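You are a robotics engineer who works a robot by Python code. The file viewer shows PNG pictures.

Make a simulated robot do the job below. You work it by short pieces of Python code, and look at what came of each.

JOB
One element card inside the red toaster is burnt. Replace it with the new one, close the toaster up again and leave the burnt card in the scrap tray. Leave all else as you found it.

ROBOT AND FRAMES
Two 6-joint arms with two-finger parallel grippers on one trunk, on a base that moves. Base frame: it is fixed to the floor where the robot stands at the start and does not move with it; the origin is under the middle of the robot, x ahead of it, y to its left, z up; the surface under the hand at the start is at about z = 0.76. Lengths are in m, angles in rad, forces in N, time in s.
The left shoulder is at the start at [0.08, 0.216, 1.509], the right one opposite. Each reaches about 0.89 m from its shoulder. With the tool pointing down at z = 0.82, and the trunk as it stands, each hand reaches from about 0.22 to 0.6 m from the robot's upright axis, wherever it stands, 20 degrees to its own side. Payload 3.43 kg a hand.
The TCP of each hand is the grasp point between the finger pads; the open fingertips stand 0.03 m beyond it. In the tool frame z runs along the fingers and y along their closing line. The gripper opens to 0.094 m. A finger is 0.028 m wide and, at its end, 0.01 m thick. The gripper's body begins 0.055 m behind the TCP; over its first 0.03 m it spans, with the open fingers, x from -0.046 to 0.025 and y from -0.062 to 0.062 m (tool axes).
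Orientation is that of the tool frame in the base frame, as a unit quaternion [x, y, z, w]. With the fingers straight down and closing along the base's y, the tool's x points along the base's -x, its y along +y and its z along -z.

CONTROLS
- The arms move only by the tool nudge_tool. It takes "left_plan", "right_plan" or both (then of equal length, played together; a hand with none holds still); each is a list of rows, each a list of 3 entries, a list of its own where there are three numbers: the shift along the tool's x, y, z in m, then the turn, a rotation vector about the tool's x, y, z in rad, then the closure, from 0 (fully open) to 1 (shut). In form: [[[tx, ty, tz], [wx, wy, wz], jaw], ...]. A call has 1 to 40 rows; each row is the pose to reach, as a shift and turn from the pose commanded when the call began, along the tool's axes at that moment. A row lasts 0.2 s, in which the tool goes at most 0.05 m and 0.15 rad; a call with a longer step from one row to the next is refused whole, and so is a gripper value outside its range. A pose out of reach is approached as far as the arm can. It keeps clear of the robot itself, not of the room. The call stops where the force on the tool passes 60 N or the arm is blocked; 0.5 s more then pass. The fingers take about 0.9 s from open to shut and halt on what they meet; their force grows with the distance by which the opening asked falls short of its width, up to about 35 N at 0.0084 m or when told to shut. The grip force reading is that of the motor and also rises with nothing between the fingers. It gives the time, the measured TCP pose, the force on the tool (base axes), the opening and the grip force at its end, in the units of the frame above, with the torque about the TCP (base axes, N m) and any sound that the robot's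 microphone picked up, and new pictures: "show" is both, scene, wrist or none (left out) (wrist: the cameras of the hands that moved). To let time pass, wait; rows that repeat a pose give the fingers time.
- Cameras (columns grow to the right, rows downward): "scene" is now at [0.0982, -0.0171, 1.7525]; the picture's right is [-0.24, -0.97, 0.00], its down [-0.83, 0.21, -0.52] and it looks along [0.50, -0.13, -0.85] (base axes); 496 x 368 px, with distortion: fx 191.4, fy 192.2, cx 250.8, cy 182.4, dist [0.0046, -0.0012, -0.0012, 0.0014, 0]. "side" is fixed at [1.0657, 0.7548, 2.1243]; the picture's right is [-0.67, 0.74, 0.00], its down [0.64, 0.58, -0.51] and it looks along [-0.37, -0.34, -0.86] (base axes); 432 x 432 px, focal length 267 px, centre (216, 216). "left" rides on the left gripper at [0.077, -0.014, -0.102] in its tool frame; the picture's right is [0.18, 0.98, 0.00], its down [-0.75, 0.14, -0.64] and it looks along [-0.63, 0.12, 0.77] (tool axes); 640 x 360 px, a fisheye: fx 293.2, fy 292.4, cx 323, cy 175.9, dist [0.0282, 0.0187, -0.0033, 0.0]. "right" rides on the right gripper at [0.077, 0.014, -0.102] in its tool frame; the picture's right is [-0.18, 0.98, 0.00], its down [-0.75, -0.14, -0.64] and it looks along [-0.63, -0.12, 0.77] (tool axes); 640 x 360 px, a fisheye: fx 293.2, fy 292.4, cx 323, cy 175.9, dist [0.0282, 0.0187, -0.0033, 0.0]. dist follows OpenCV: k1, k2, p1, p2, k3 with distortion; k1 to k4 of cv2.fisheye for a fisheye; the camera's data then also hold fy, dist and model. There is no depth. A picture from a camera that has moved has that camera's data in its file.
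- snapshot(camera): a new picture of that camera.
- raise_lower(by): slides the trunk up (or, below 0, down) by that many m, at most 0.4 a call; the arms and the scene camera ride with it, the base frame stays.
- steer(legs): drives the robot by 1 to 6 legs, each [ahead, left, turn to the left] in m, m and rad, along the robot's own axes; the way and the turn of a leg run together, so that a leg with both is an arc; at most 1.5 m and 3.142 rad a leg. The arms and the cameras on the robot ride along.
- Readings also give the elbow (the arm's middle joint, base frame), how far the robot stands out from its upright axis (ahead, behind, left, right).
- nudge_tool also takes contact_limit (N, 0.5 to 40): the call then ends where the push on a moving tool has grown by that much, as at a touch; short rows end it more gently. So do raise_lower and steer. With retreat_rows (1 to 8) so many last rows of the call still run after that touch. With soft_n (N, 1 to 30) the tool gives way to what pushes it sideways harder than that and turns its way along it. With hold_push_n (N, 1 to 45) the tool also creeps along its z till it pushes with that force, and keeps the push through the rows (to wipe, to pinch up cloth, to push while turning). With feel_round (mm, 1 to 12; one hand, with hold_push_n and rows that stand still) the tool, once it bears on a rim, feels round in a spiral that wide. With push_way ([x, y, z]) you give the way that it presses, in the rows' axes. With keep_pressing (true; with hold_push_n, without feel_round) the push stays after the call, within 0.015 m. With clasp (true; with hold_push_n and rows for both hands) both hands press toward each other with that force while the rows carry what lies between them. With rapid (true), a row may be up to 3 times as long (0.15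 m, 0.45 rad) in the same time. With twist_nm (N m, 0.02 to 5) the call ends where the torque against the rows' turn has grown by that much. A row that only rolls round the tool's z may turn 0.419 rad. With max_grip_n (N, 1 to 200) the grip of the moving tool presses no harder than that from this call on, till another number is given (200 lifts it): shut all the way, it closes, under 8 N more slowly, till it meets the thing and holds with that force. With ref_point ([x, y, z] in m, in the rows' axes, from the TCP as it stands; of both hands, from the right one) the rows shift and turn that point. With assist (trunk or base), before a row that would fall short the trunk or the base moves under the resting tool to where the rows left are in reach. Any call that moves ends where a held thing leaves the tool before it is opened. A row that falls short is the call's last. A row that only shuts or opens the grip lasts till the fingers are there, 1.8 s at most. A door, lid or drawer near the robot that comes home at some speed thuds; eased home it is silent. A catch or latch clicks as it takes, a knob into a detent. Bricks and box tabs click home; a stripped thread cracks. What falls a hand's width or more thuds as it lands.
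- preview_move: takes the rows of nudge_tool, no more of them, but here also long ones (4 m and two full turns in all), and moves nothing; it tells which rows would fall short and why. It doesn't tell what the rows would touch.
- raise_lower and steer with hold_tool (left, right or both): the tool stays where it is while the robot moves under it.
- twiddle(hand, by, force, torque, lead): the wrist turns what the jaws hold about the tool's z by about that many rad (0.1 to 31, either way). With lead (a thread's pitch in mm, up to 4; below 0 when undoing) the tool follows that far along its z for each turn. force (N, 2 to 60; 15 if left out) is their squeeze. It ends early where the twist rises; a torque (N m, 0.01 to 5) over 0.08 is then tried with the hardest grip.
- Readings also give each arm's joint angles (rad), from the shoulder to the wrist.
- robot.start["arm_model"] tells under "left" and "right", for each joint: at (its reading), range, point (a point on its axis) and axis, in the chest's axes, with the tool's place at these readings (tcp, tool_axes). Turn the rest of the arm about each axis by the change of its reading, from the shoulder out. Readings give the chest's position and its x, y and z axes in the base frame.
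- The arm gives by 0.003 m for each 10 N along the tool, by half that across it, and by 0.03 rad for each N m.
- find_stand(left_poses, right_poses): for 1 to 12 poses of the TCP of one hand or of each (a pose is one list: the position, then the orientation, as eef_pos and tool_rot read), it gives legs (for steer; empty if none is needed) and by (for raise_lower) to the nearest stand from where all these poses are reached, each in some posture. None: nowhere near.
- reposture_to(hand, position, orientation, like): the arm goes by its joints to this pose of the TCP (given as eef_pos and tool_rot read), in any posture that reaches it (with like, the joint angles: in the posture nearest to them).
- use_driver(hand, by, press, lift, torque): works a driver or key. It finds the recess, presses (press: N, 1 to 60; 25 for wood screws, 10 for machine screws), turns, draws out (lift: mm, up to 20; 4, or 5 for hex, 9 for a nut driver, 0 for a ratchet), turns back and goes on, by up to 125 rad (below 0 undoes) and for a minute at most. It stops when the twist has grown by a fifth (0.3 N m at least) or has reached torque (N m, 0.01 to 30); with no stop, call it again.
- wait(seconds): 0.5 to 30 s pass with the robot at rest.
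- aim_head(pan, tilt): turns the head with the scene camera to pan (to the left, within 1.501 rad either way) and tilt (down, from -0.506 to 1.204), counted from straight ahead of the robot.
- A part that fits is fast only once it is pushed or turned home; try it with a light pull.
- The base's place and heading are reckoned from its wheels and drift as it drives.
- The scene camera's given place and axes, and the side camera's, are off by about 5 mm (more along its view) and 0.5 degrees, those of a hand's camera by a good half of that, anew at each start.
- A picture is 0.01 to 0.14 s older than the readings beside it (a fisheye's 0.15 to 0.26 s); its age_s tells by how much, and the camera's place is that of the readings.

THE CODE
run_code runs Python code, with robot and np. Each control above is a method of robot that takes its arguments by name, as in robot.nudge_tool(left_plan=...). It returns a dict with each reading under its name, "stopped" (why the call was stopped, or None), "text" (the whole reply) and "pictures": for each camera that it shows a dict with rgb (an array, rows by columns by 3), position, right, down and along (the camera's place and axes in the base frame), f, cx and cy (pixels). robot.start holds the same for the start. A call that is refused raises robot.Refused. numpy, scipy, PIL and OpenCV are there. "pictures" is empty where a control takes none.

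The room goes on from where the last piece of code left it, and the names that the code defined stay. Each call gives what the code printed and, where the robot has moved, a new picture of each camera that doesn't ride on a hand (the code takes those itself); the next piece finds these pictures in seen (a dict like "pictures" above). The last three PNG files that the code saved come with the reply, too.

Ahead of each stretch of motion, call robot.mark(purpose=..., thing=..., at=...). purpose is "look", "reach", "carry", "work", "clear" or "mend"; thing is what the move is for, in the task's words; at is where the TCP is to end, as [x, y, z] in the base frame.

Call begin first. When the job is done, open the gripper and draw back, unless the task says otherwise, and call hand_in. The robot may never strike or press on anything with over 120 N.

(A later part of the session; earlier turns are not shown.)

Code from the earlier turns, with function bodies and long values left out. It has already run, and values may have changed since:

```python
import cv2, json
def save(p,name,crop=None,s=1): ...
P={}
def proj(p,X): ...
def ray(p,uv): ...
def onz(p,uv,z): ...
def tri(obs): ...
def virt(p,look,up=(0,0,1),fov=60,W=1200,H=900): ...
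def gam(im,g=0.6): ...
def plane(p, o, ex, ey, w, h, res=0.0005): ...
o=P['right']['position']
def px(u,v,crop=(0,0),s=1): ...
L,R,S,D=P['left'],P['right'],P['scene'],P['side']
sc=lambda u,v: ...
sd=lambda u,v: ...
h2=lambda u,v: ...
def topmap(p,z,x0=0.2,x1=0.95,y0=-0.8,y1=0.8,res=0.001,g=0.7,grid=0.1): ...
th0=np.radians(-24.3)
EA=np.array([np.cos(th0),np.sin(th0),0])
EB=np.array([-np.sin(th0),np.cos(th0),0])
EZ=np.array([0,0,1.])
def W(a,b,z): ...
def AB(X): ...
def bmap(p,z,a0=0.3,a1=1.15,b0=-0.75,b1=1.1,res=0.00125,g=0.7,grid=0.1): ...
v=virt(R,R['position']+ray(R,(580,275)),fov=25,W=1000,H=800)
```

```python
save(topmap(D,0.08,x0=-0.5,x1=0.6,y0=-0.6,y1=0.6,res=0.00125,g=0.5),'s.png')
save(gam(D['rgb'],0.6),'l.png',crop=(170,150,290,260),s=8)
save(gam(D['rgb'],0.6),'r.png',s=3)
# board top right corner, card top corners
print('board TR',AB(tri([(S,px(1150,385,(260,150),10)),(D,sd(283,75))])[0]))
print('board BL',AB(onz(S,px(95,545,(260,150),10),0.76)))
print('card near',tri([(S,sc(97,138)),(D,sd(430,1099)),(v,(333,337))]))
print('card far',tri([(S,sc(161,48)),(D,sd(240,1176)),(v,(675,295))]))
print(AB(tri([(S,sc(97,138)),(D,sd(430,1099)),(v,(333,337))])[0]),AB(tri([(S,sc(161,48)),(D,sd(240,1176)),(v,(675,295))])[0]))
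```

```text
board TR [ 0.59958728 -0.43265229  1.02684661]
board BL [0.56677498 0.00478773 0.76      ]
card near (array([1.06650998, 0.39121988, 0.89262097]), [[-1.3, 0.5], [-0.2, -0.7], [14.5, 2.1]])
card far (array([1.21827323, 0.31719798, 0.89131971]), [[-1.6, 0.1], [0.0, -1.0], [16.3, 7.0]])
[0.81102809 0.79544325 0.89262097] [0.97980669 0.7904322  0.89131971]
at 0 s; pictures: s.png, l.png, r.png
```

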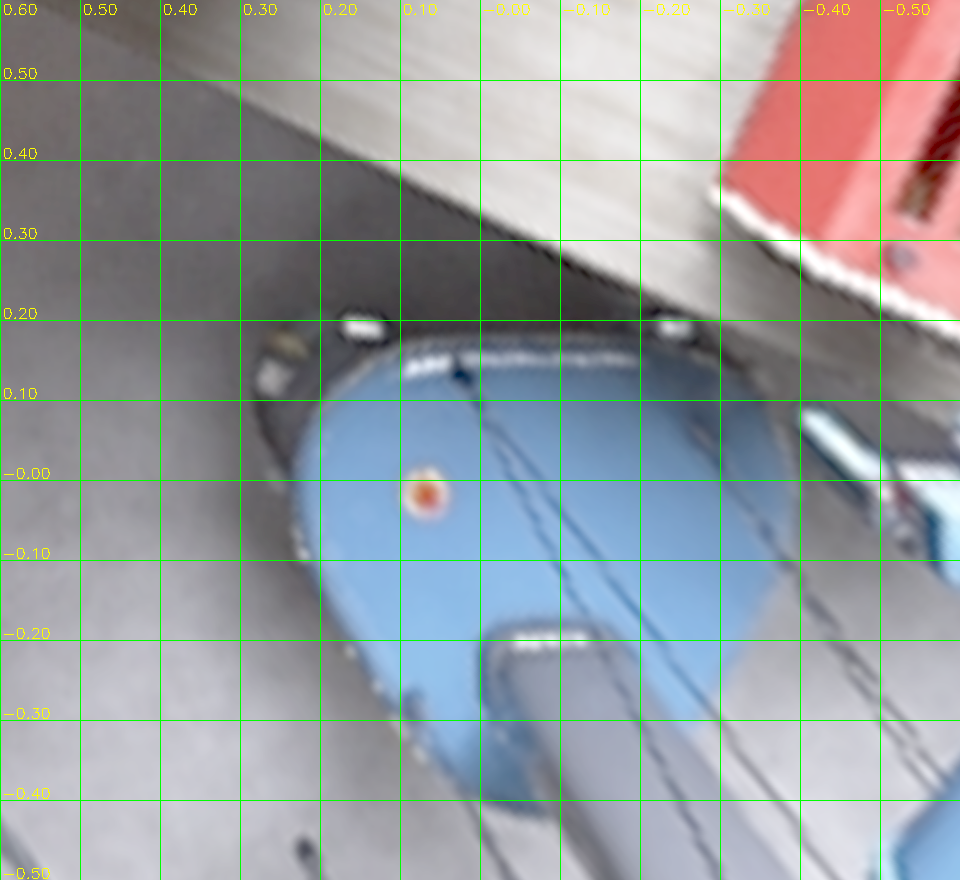

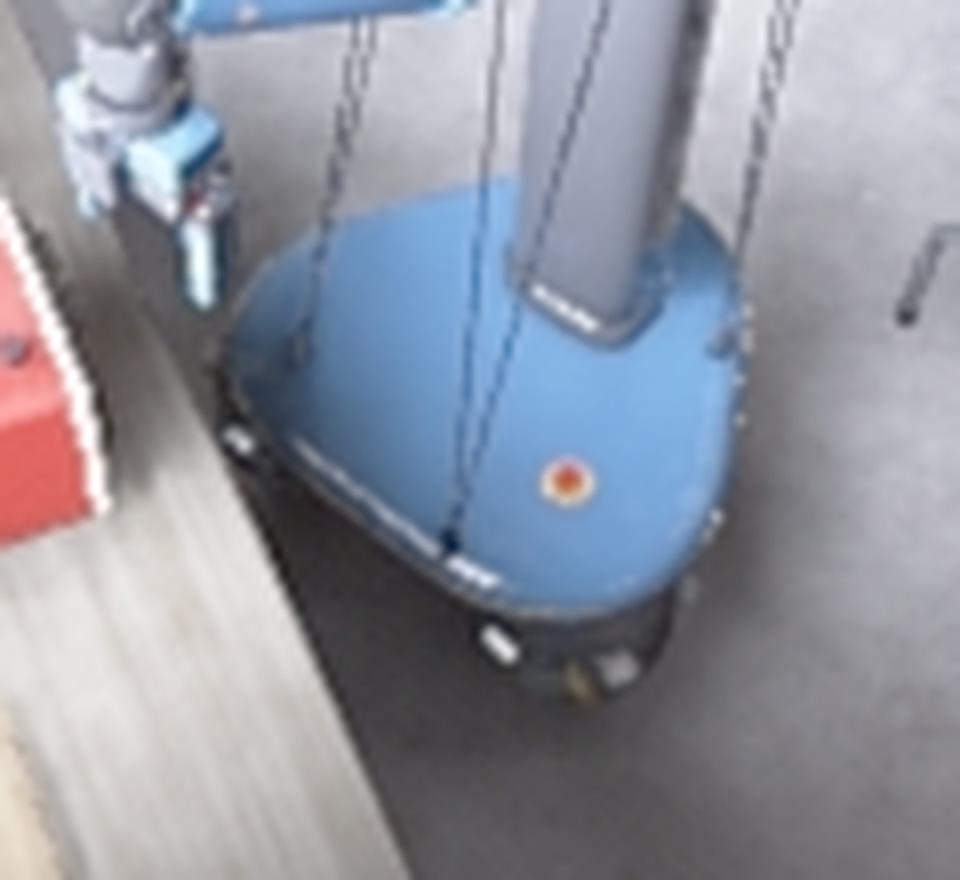

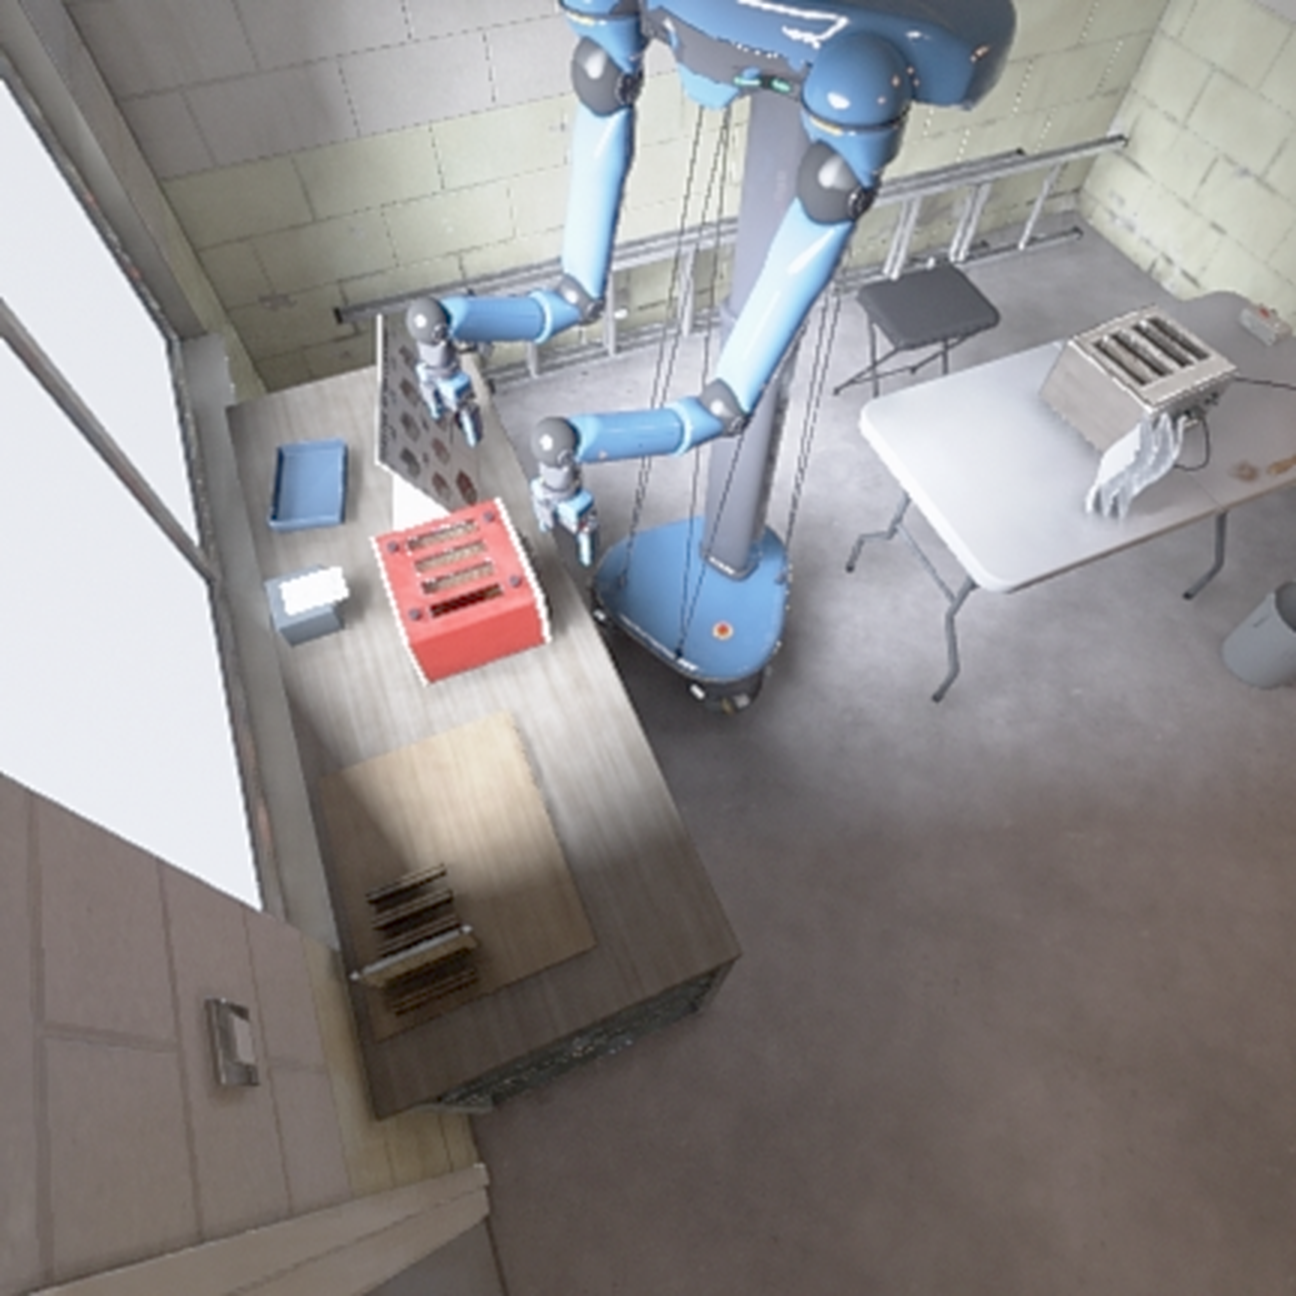

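```python
from scipy.spatial.transform import Rotation as Rot
from scipy.optimize import least_squares
AM=robot.start['arm_model']
def fk(h,q):
    m=AM[h];Rr=np.eye(3);t=np.zeros(3);pts=[]
    for i in range(7):
        ax=np.array(m['axis'][i]);p=np.array(m['point'][i])
        pts.append(Rr@p+t)
        if np.linalg.norm(ax)<0.5: continue
        Ri=Rot.from_rotvec(ax/np.linalg.norm(ax)*(q[i]-m['at'][i])).as_matrix()
        t=Rr@(p-Ri@p)+t;Rr=Rr@Ri
    return Rr@np.array(m['tcp'])+t,Rr@np.array(m['tool_axes']).T,np.array(pts)
def Rz(a): return Rot.from_rotvec([0,0,a]).as_matrix()
# analytic IK (elbow down): shoulder yaw/pitch, elbow, spherical wrist
_m=AM['left'];_S=np.array(_m['point'][1]);_E=np.array(_m['point'][3]);_Wr=np.array(_m['point'][5])
L1=np.linalg.norm(_E-_S);L2=np.linalg.norm(_Wr-_E);LT=np.linalg.norm(np.array(_m['tcp'])-_Wr)
print(L1,L2,LT)
def ik(h,pos,Rt,stand,q0=None):
    # stand=(x,y,heading,chest z)
    Rb=Rz(stand[2]);p=Rb.T@(np.array(pos)-np.array([stand[0],stand[1],stand[3]]));Rl=Rb.T@Rt
    m=AM[h];lo=np.array(m['range'])[:,0];hi=np.array(m['range'])[:,1];idx=[0,1,3,4,5,6]
    q=np.array(m['at'] if q0 is None else q0,float)
    def f(x):
        qq=q.copy();qq[idx]=x;a,b,_=fk(h,qq)
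        return np.r_[a-p,0.3*Rot.from_matrix(b@Rl.T).as_rotvec()]
    r=least_squares(f,np.clip(q[idx],lo[idx]+1e-4,hi[idx]-1e-4),bounds=(lo[idx],hi[idx]),max_nfev=60)
    q[idx]=r.x;pts=fk(h,q)[2]@Rb.T+np.array([stand[0],stand[1],stand[3]])
    return q,np.linalg.norm(r.fun),pts
def Rdown(yaw,tilt=0,roll=0):
    # yaw: heading of tool -x ; tilt: fingers lean forward along heading ; roll: about heading
    return Rz(yaw)@Rot.from_rotvec([roll,0,0]).as_matrix()@Rot.from_rotvec([0,-tilt,0]).as_matrix()@np.diag([-1.,1,-1])
print(Rdown(0,0.3))
# range of TCP height below chest for tool straight down by horizontal distance from shoulder
for d in [0.2,0.25,0.3,0.35,0.4,0.45,0.5,0.55,0.6,0.63,0.65]:
    ok=[z for z in np.arange(0.64,1.4,0.02) if ik('left',(0.08+d,0.216,z),Rdown(0),(0,0,0,1.509))[1]<5e-4]
    print(d,np.round([min(ok),max(ok)],2))
save(gam(virt(R,R['position']+ray(R,(15,60)),fov=35,W=900,H=900)['rgb'],0.6),'r.png')
```

```text
0.36427633741433163 0.3197207687967737 0.205
[[-0.95533649  0.          0.29552021]
 [ 0.          1.          0.        ]
 [-0.29552021  0.         -0.95533649]]
0.2 [0.66 1.04]
0.25 [0.68 1.04]
0.3 [0.7  1.04]
0.35 [0.72 1.04]
0.4 [0.76 1.04]
0.45 [0.8  1.06]
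0.5 [0.84 1.08]
0.55 [0.9  1.12]
0.6 [0.98 1.18]
0.63 [1.04 1.24]
0.65 [1.1  1.28]
at 0 s; pictures: r.png
```

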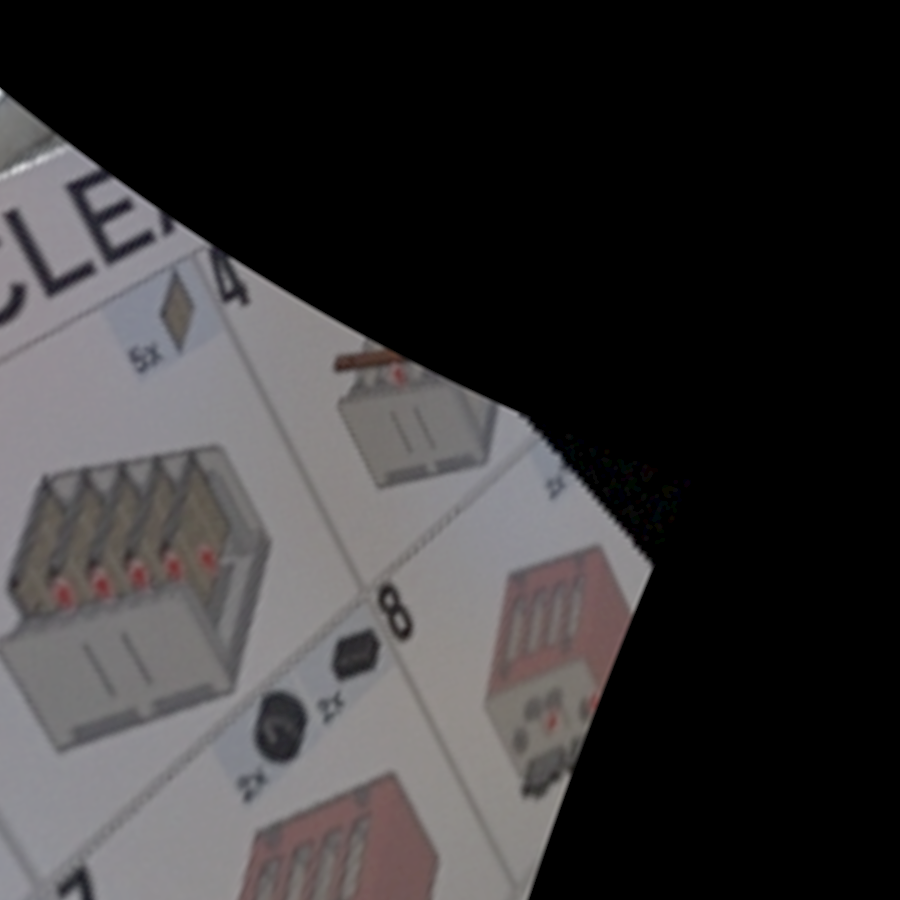

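```python
print(AB(onz(D,px(697,1012,s=3),0.0)),AB(onz(D,px(741,955,s=3),0.76)))
im=gam(plane(S,W(0.43,1.1,0.8),-EB,-EZ,1.5,0.85,0.001),0.45)
save(im,'s.png')
save(gam(S['rgb'],0.45),'l.png',crop=(90,170,330,300),s=6)
def stand(a,b,hd,z=1.509): X=W(a,b,0);return (X[0],X[1],th0+np.radians(hd),z)
def zr(h,pos,Rt,st):
    ok=[]
    for dz in np.arange(0,0.42,0.02):
        if ik(h,pos,Rt,st[:3]+(1.509-dz,))[1]<5e-4: ok.append(dz)
    return np.round([min(ok),max(ok)],2) if ok else None
for a,b,hd in [(0.10,0.30,-25),(0.10,0.33,-25)]:
    st=stand(a,b,hd);print(a,b,hd)
    for n,h,p,t in [('NL',"left",(0.538,0.258,0.96),0),('NLup',"left",(0.538,0.258,1.0),0),('FR','left',(0.735,0.10,0.96),0),('cov','left',(0.635,0.178,0.935),15),('covup','left',(0.635,0.178,1.125),15),('covup0','left',(0.635,0.178,1.125),0),('parkup','left',(0.695,0.56,1.125),15),('new','left',(0.895,0.793,0.90),20),('newup','left',(0.895,0.793,0.96),20),('slot','left',(0.635,0.23,1.08),20),('burnt','right',(0.635,0.23,0.92),0),('burntup','right',(0.635,0.23,1.08),0),('nutpark','left',(0.55,0.42,0.79),0)]:
        print('  ',n,zr(h,W(*p),Rdown(th0,np.radians(t)),st))
```

```text
[0.46612713 0.96828679 0.        ] [0.43470526 0.97682827 0.76      ]
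0.1 0.3 -25
   NL [0.   0.08]
   NLup [0.   0.04]
   FR [0.02 0.22]
   cov [0.  0.2]
   covup [0. 0.]
   covup0 None
   parkup [0. 0.]
   new [0.22 0.4 ]
   newup [0.16 0.4 ]
   slot [0.   0.06]
   burnt [0.02 0.24]
   burntup [0.   0.08]
   nutpark [0.   0.24]
0.1 0.33 -25
   NL [0.   0.08]
   NLup [0.   0.04]
   FR [0.04 0.24]
   cov [0.  0.2]
   covup [0.   0.02]
   covup0 None
   parkup [0. 0.]
   new [0.18 0.4 ]
   newup [0.12 0.4 ]
   slot [0.   0.06]
   burnt [0.02 0.22]
   burntup [0.   0.06]
   nutpark [0.   0.24]
at 0 s; pictures: s.png, l.png
```

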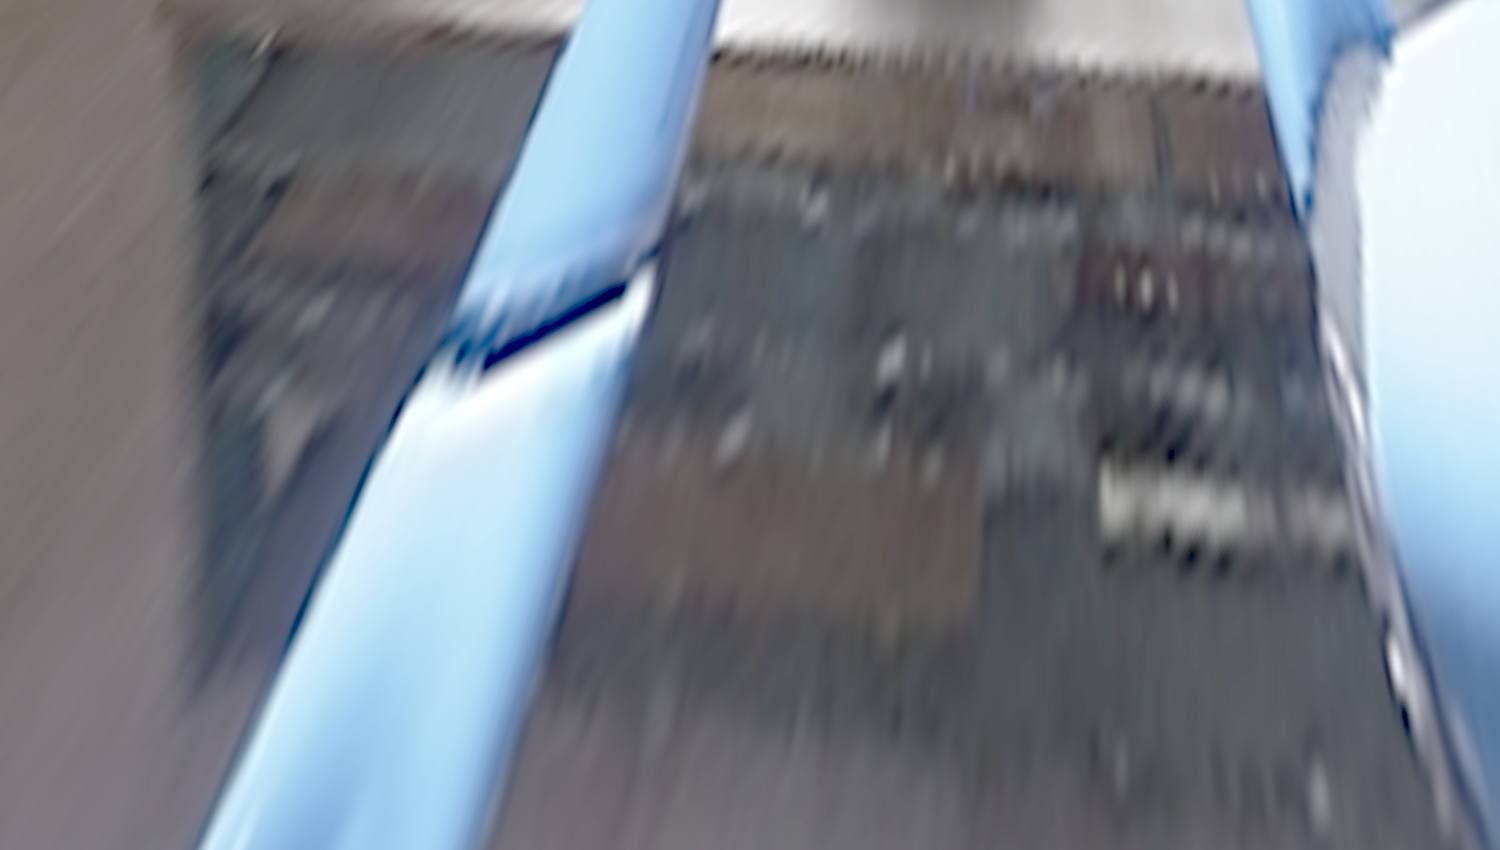

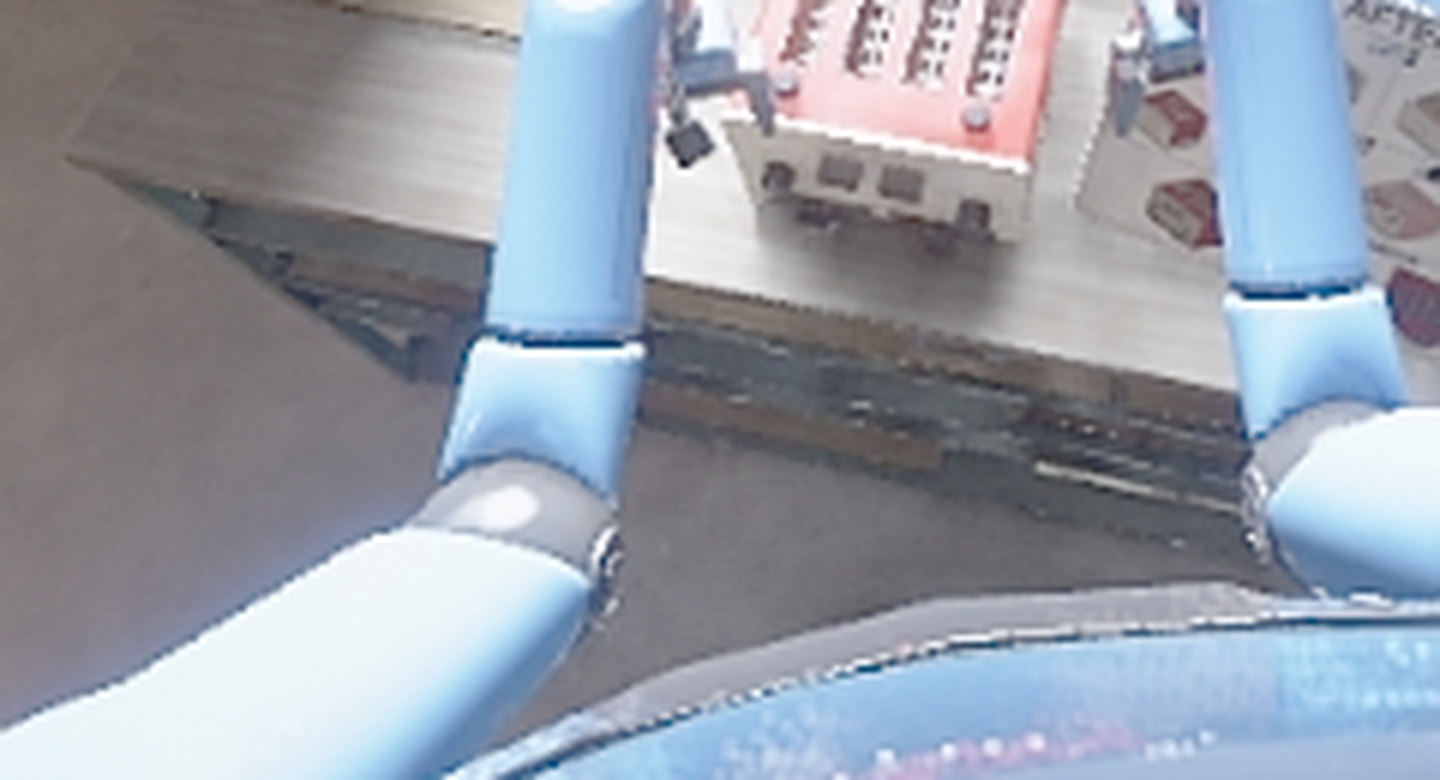

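```python
def show(r,keys=None):
    for k in ['stopped','time','left_eef_pos','left_tool_rot','left_ft_force','left_moment','left_gripper_width','left_grasp_force','right_eef_pos','right_tool_rot','right_ft_force','right_gripper_width','trunk travel left (down, up)','robot x, y, heading']:
        if k in r: print(k,r[k])
thb=np.radians(-25.0)
d=W(0.16,0.26,0)[:2]-np.array([0.0,0.0])
V=np.array([[np.sin(thb)/thb,-(1-np.cos(thb))/thb],[(1-np.cos(thb))/thb,np.sin(thb)/thb]])
leg=np.linalg.solve(V,d);print(d,leg)
robot.mark(purpose='reach',thing='red toaster',at=W(0.68,0.34,1.05).tolist())
r=robot.steer(legs=[[float(leg[0]),float(leg[1]),float(thb)]])
print(r['text'])
P1={c:robot.snapshot(camera=c)['pictures'][c] for c in ['left','right','scene','side']}
save(P1['left'],'l.png',s=2);save(P1['right'],'r.png',s=2);save(P1['scene'],'s.png',crop=(90,80,400,290),s=4.5)
```

```text
[0.25281826 0.17112255] [0.21146124 0.22355534]
time: 2.7
left_eef_pos: [0.7654, 0.0307, 1.0534]
left_tool_rot: [0.216, 0.976, 0.001, 0.001]
left_ft_force: [0.2, 0.3, -0.2]
left_moment: [-0.02, -0.04, -0.02]
left_gripper_width: 0.0941
left_grasp_force: 0.1
left_joint angles: [-0.295, 0.323, 0.0, 1.621, 0.0, -1.944, 0.295]
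left_elbow: [0.5339, 0.236, 1.176]
right_eef_pos: [0.565, -0.2676, 1.0466]
right_tool_rot: [0.216, 0.976, 0.001, 0.0]
right_ft_force: [0.7, -0.5, 0.0]
right_moment: [-0.04, -0.01, 0.02]
right_gripper_width: 0.0939
right_grasp_force: 0.0
right_joint angles: [0.147, 0.129, 0.0, 1.869, 0.0, -1.998, -0.147]
right_elbow: [0.3112, -0.1004, 1.1527]
trunk travel left (down, up): [-0.84, 0.0]
robot x, y, heading: [0.2635, 0.1763, -0.44]
stands out: [0.566, 0.399, 0.363, 0.347]
chest position: [0.258, 0.1759, 1.5087]
chest axes: [[0.9063, -0.4227, 0.001], [0.4227, 0.9063, 0.001], [-0.0014, -0.0005, 1.0]]
head pan, tilt: [-0.246, 1.025]
at 3 s; pictures: scene, side, l.png, r.png, s.png
```

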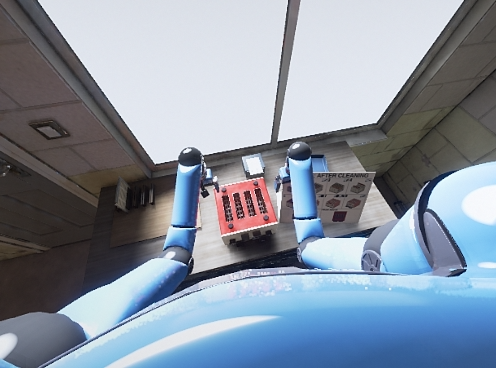

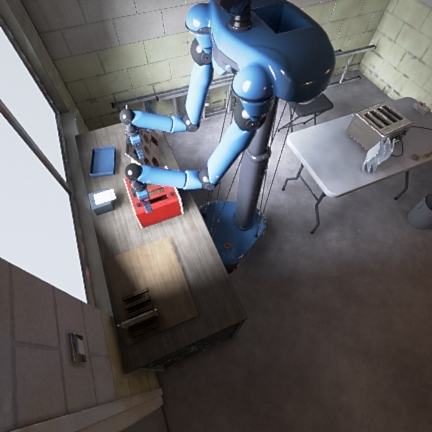

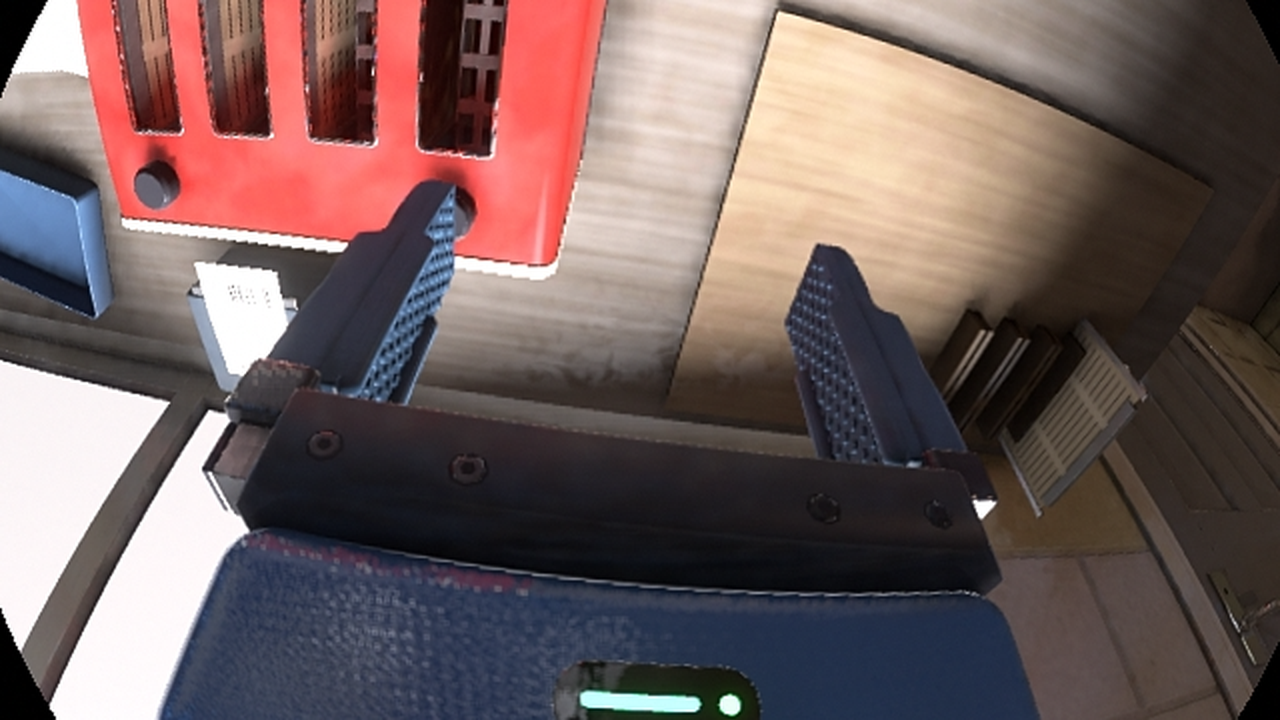

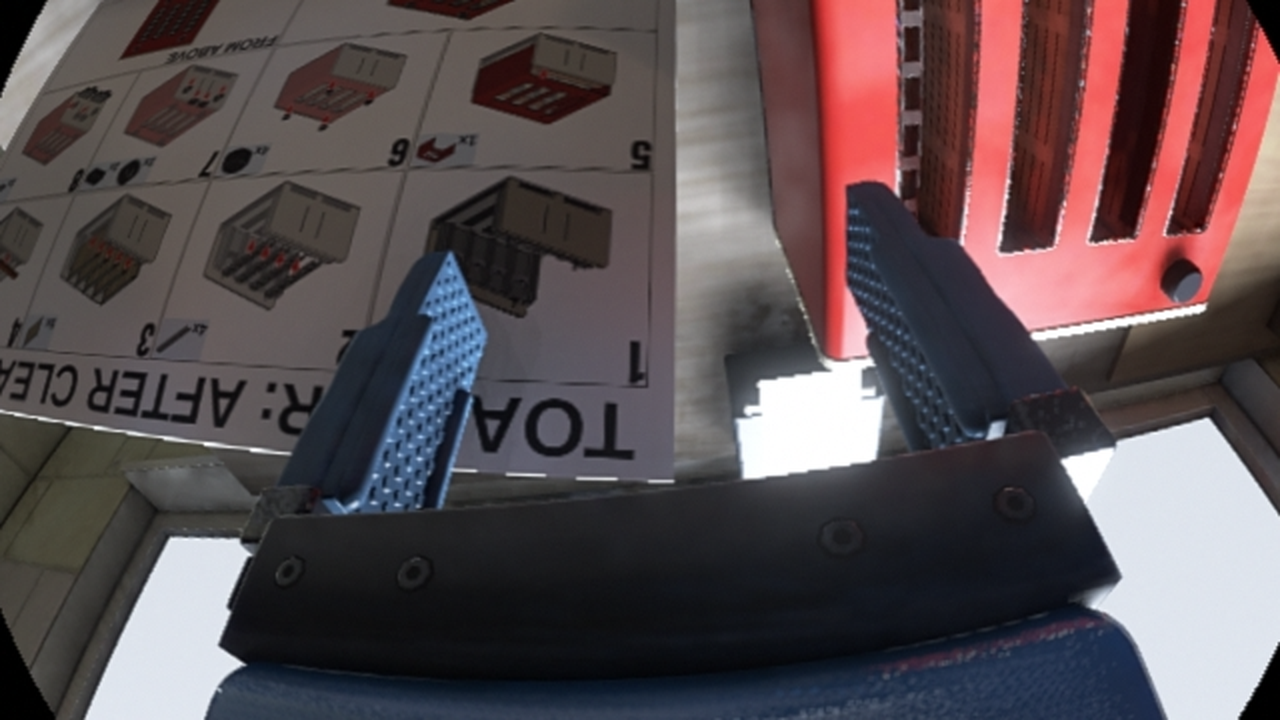

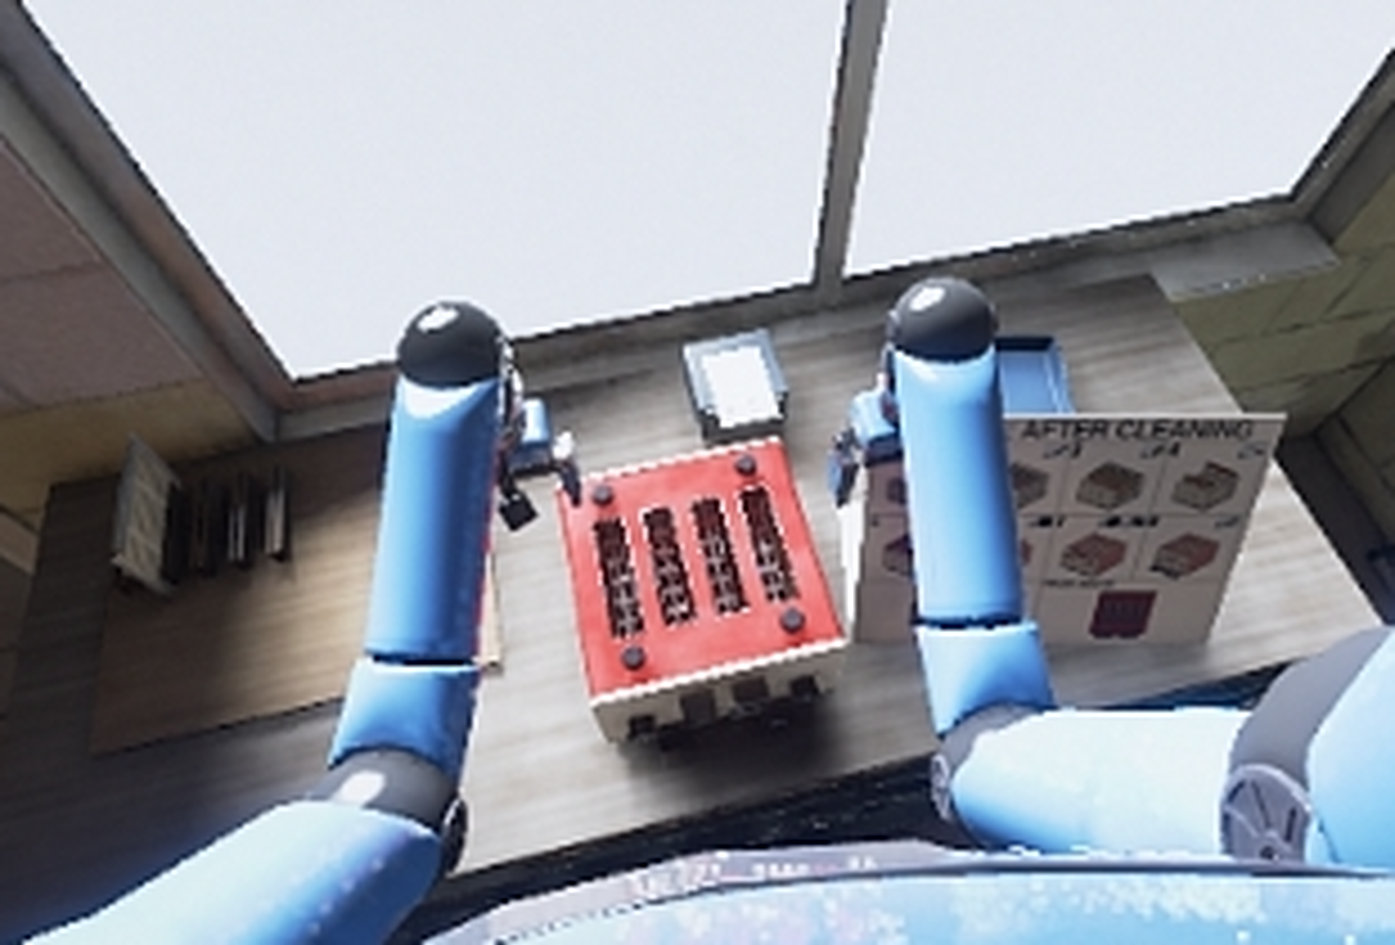

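```python
L1_,R1_=P1['left'],P1['right']
v=virt(L1_,L1_['position']+ray(L1_,(122,155)),fov=22,W=900,H=900);save(gam(v['rgb'],3.0),'l.png')
a=bmap(L1_,0.928,0.48,0.80,0.02,0.34,res=0.0004,g=0.9,grid=0.02);b=bmap(R1_,0.928,0.48,0.80,0.02,0.34,res=0.0004,g=0.9,grid=0.02)
save(np.hstack([a,b]),'r.png')
v=virt(L1_,L1_['position']+ray(L1_,(40,115)),fov=50,W=900,H=700);
v2=virt(L1_,L1_['position']+ray(L1_,(520,200)),fov=35,W=900,H=700);save(np.hstack([gam(v2['rgb'],0.6),gam(v['rgb'],0.8)]),'s.png')
```

```text
at 3 s; pictures: l.png, r.png, s.png
```

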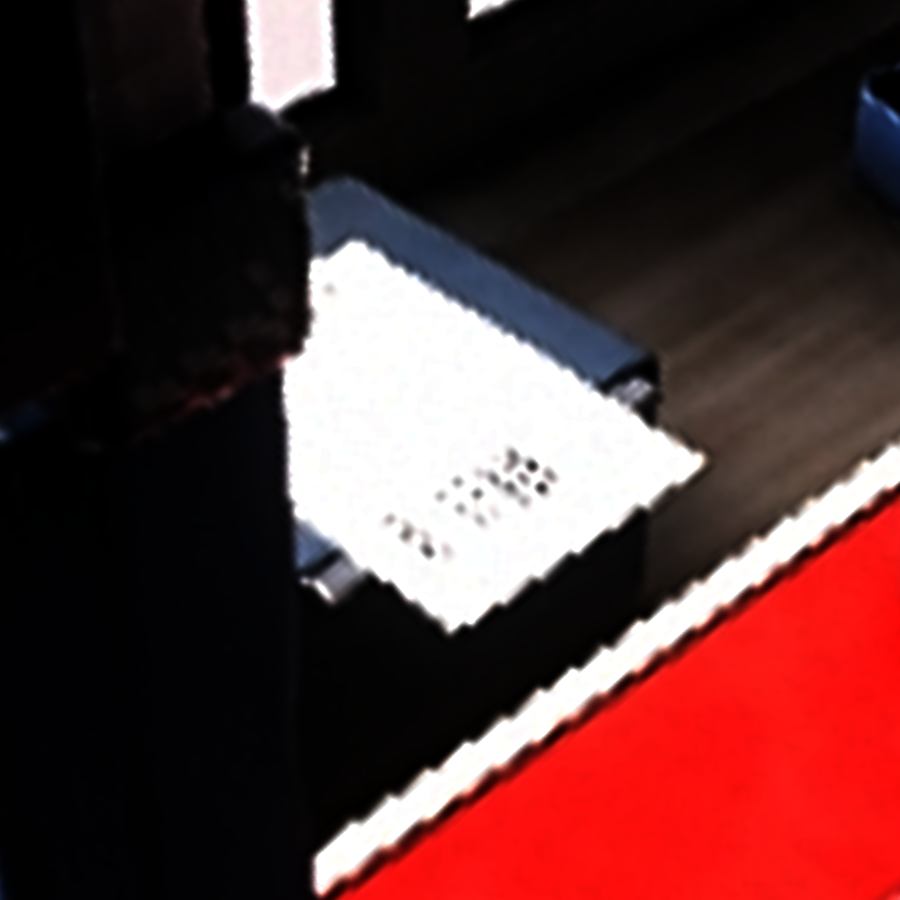

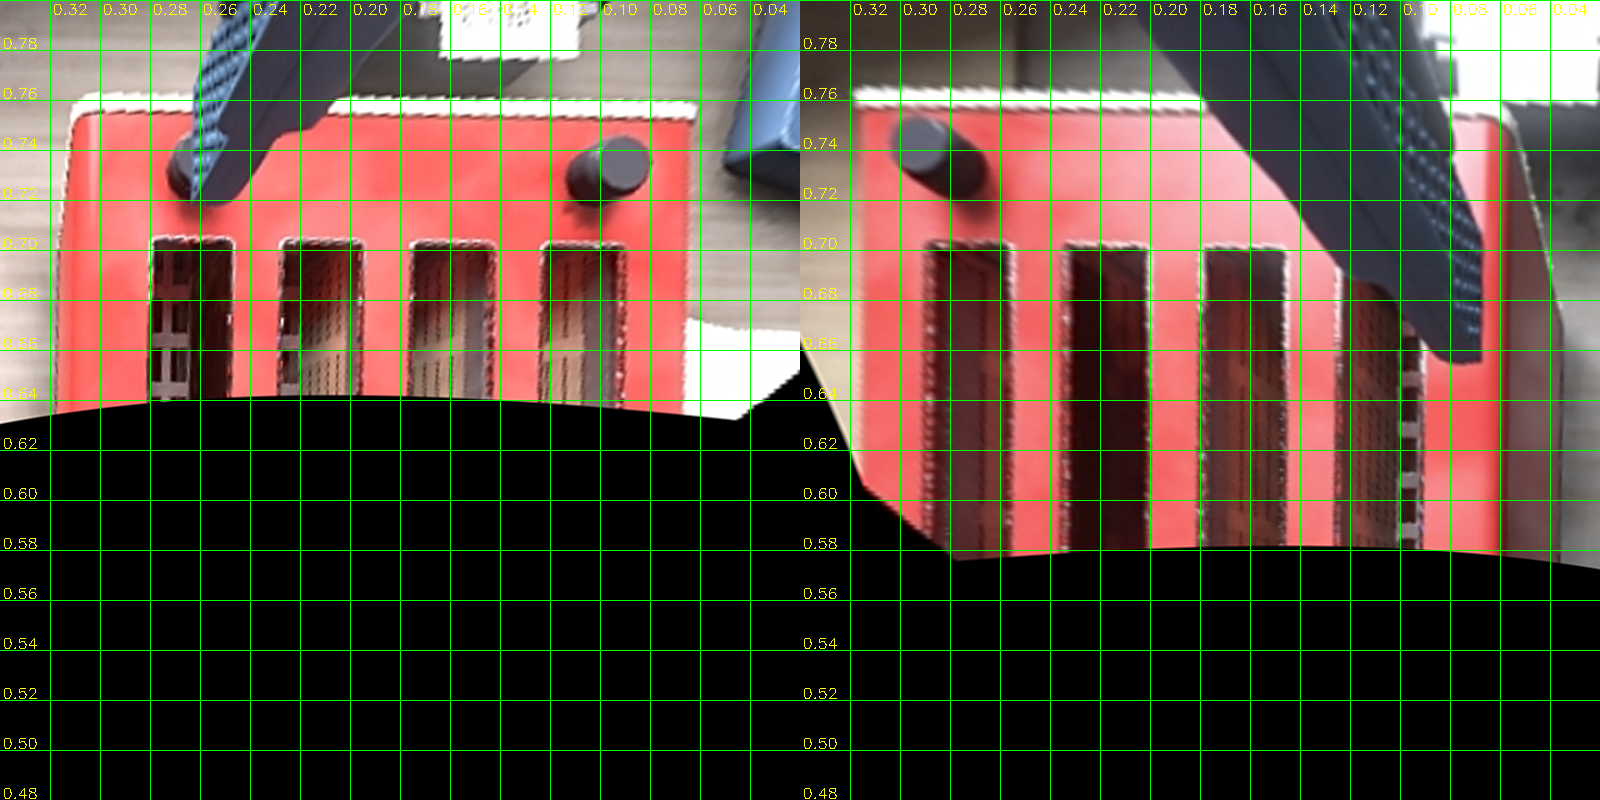

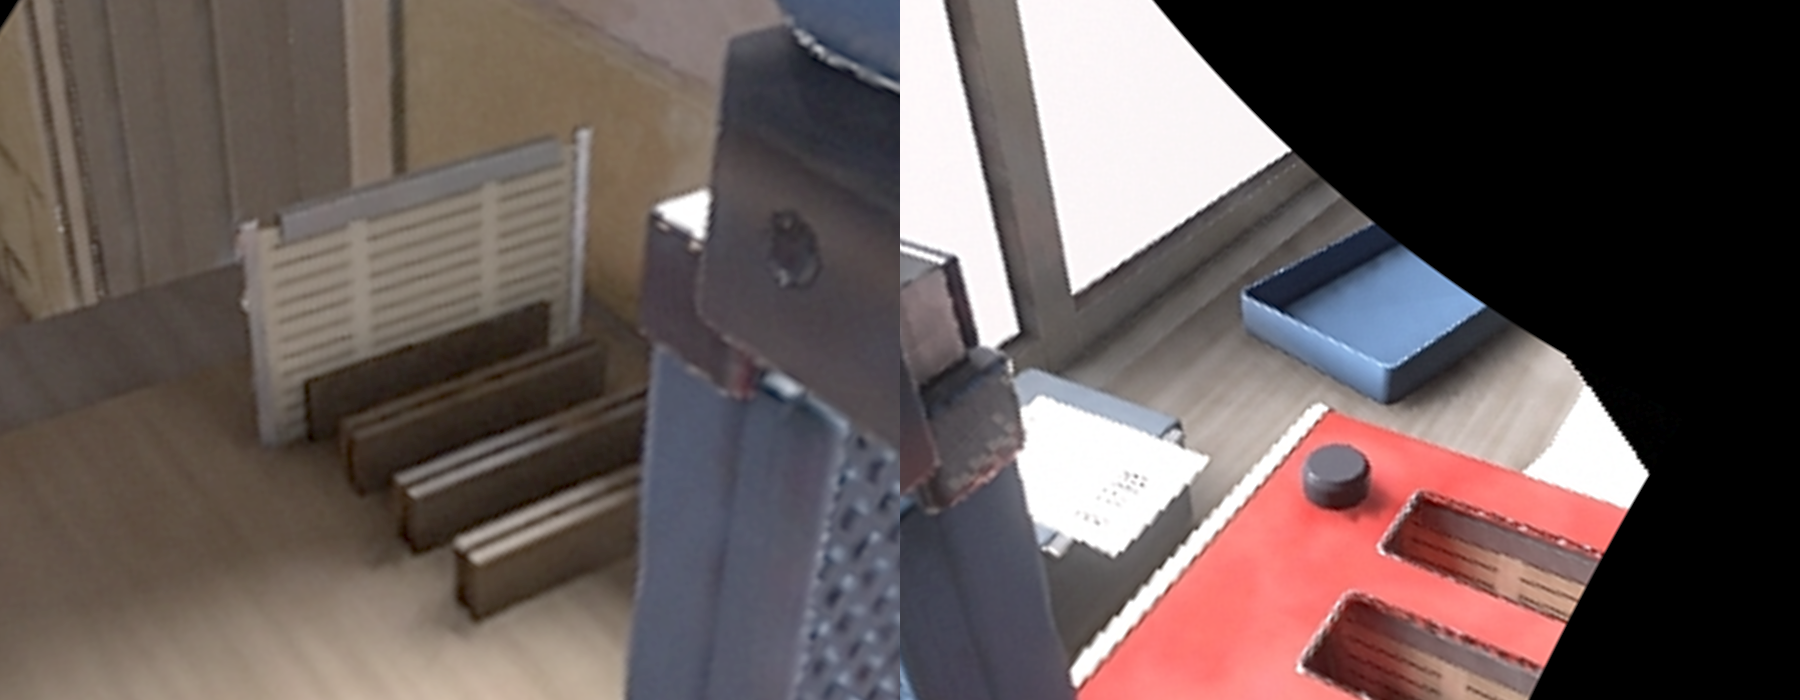

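```python
LOG=[]
def snap(h,tag=''):
    r=robot.snapshot(camera=h);p=dict(r['pictures'][h])
    if h in('left','right'):
        p['tp']=np.array(r[h+'_eef_pos']);p['tq']=np.array(r[h+'_tool_rot']);p['w']=r[h+'_gripper_width'];p['q']=np.array(r[h+'_joint angles'])
    p['h']=h;p['tag']=tag;p['t']=r['time'];LOG.append(p);return p
def toolcam(p):
    Rt=Rot.from_quat(p['tq']).as_matrix();c=dict(p)
    c['position']=Rt.T@(p['position']-p['tp'])
    for k in['right','down','along']: c[k]=Rt.T@p[k]
    return c
def avg(h,n=4,tag=''):
    ps=[snap(h,tag) for i in range(n)]
    for i in range(n-1): LOG.pop()
    p=ps[0];p['rgb']=np.round(np.mean([q['rgb'].astype(float) for q in ps],0)).astype(np.uint8);return p
A1=avg('left',4,'stand');B1=avg('right',4,'stand')
for p in (A1,B1):
    c=toolcam(p);print({k:np.round(c[k],4) for k in['position','right','down','along']},p['tp'],p['tq'],p['t'])
def gridim(im,x0,y0,res,step,sx=1,sy=1):
    im=im.copy()
    for i in range(-200,200):
        x=i*step;c=int(round(sx*(x-x0)/res));r=int(round(sy*(x-y0)/res))
        if 0<=c<im.shape[1]: cv2.line(im,(c,0),(c,im.shape[0]),(0,255,0) if i else (255,0,0),1);cv2.putText(im,'%.0f'%(x*1000),(c+2,12),0,0.45,(255,255,0),1)
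        if 0<=r<im.shape[0]: cv2.line(im,(0,r),(im.shape[1],r),(0,255,0) if i else (255,0,0),1);cv2.putText(im,'%.0f'%(x*1000),(2,r-2),0,0.45,(255,255,0),1)
    return im
ims=[]
for p in (A1,B1):
    c=toolcam(p)
    for s in(-1,1):
        ims.append(gridim(gam(plane(c,(-0.022,s*0.047,-0.04),(1,0,0),(0,0,1),0.044,0.08,0.0001),0.6),-0.022,-0.04,0.0001,0.01))
save(np.hstack(ims),'l.png')
save(gam(A1['rgb'],0.7),'r.png',crop=(130,70,490,250),s=5)
```

```text
Traceback (most recent call last):
  File "code10", line 17, in <module>
    A1=avg('left',4,'stand');B1=avg('right',4,'stand')
  File "code10", line 14, in avg
    ps=[snap(h,tag) for i in range(n)]
        ~~~~^^^^^^^
  File "code10", line 6, in snap
    p['tp']=np.array(r[h+'_eef_pos']);p['tq']=np.array(r[h+'_tool_rot']);p['w']=r[h+'_gripper_width'];p['q']=np.array(r[h+'_joint angles'])
                     ~^^^^^^^^^^^^^^
KeyError: 'left_eef_pos'
at 3 s; pictures: none, as the robot has not moved
```

```python
LAST=r
print(robot.snapshot(camera='left')['text'], list(robot.snapshot(camera='left').keys()))
def snap(h,tag=''):
    r=LAST;p=dict(robot.snapshot(camera=h)['pictures'][h])
    if h in('left','right'):
        p['tp']=np.array(r[h+'_eef_pos']);p['tq']=np.array(r[h+'_tool_rot']);p['w']=r[h+'_gripper_width'];p['q']=np.array(r[h+'_joint angles'])
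    p['h']=h;p['tag']=tag;p['t']=r['time'];LOG.append(p);return p
A1=avg('left',4,'stand');B1=avg('right',4,'stand')
for p in (A1,B1):
    c=toolcam(p);print({k:np.round(c[k],4) for k in['position','right','down','along']},p['tp'],p['tq'],p['t'])
for h in('left','right'):
    p=dict(P[h]);p['tp']=np.array(robot.start[h+'_eef_pos']);p['tq']=np.array(robot.start[h+'_tool_rot']);c=toolcam(p);print({k:np.round(c[k],4) for k in['position','right','down','along']})
def gridim(im,x0,y0,res,step,sx=1,sy=1):
    im=im.copy()
    for i in range(-200,200):
        x=i*step;c=int(round(sx*(x-x0)/res));r=int(round(sy*(x-y0)/res))
        if 0<=c<im.shape[1]: cv2.line(im,(c,0),(c,im.shape[0]),(0,255,0) if i else (255,0,0),1);cv2.putText(im,'%.0f'%(x*1000),(c+2,12),0,0.45,(255,255,0),1)
        if 0<=r<im.shape[0]: cv2.line(im,(0,r),(im.shape[1],r),(0,255,0) if i else (255,0,0),1);cv2.putText(im,'%.0f'%(x*1000),(2,r-2),0,0.45,(255,255,0),1)
    return im
ims=[]
for p in (A1,B1):
    c=toolcam(p)
    for s in(-1,1):
        ims.append(gridim(gam(plane(c,(-0.022,s*0.047,-0.04),(1,0,0),(0,0,1),0.044,0.08,0.0001),0.6),-0.022,-0.04,0.0001,0.01))
save(np.hstack(ims),'l.png')
save(gam(A1['rgb'],0.7),'r.png',crop=(130,70,490,250),s=5)
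```

```text
taken ['stopped', 'text', 'taken', 'pictures']
{'position': array([ 0.0759, -0.0155, -0.1035]), 'right': array([0.1837, 0.983 , 0.0017]), 'down': array([-0.7533,  0.1419, -0.6422]), 'along': array([-0.6316,  0.1167,  0.7665])} [0.7654 0.0307 1.0534] [0.216 0.976 0.001 0.001] 2.7
{'position': array([ 0.079 ,  0.0151, -0.1018]), 'right': array([-0.1857,  0.9826,  0.    ]), 'down': array([-0.7513, -0.142 , -0.6444]), 'along': array([-0.6333, -0.1196,  0.7647])} [ 0.565  -0.2676  1.0466] [0.216 0.976 0.001 0.   ] 2.7
{'position': array([ 0.0783, -0.0141, -0.1034]), 'right': array([ 1.806e-01,  9.835e-01, -4.000e-04]), 'down': array([-0.7542,  0.1382, -0.642 ]), 'along': array([-0.6314,  0.1162,  0.7667])}
{'position': array([ 0.0781,  0.016 , -0.1012]), 'right': array([-0.1849,  0.9828, -0.0015]), 'down': array([-0.7543, -0.1429, -0.6408]), 'along': array([-0.63  , -0.1174,  0.7677])}
at 3 s; pictures: l.png, r.png
```

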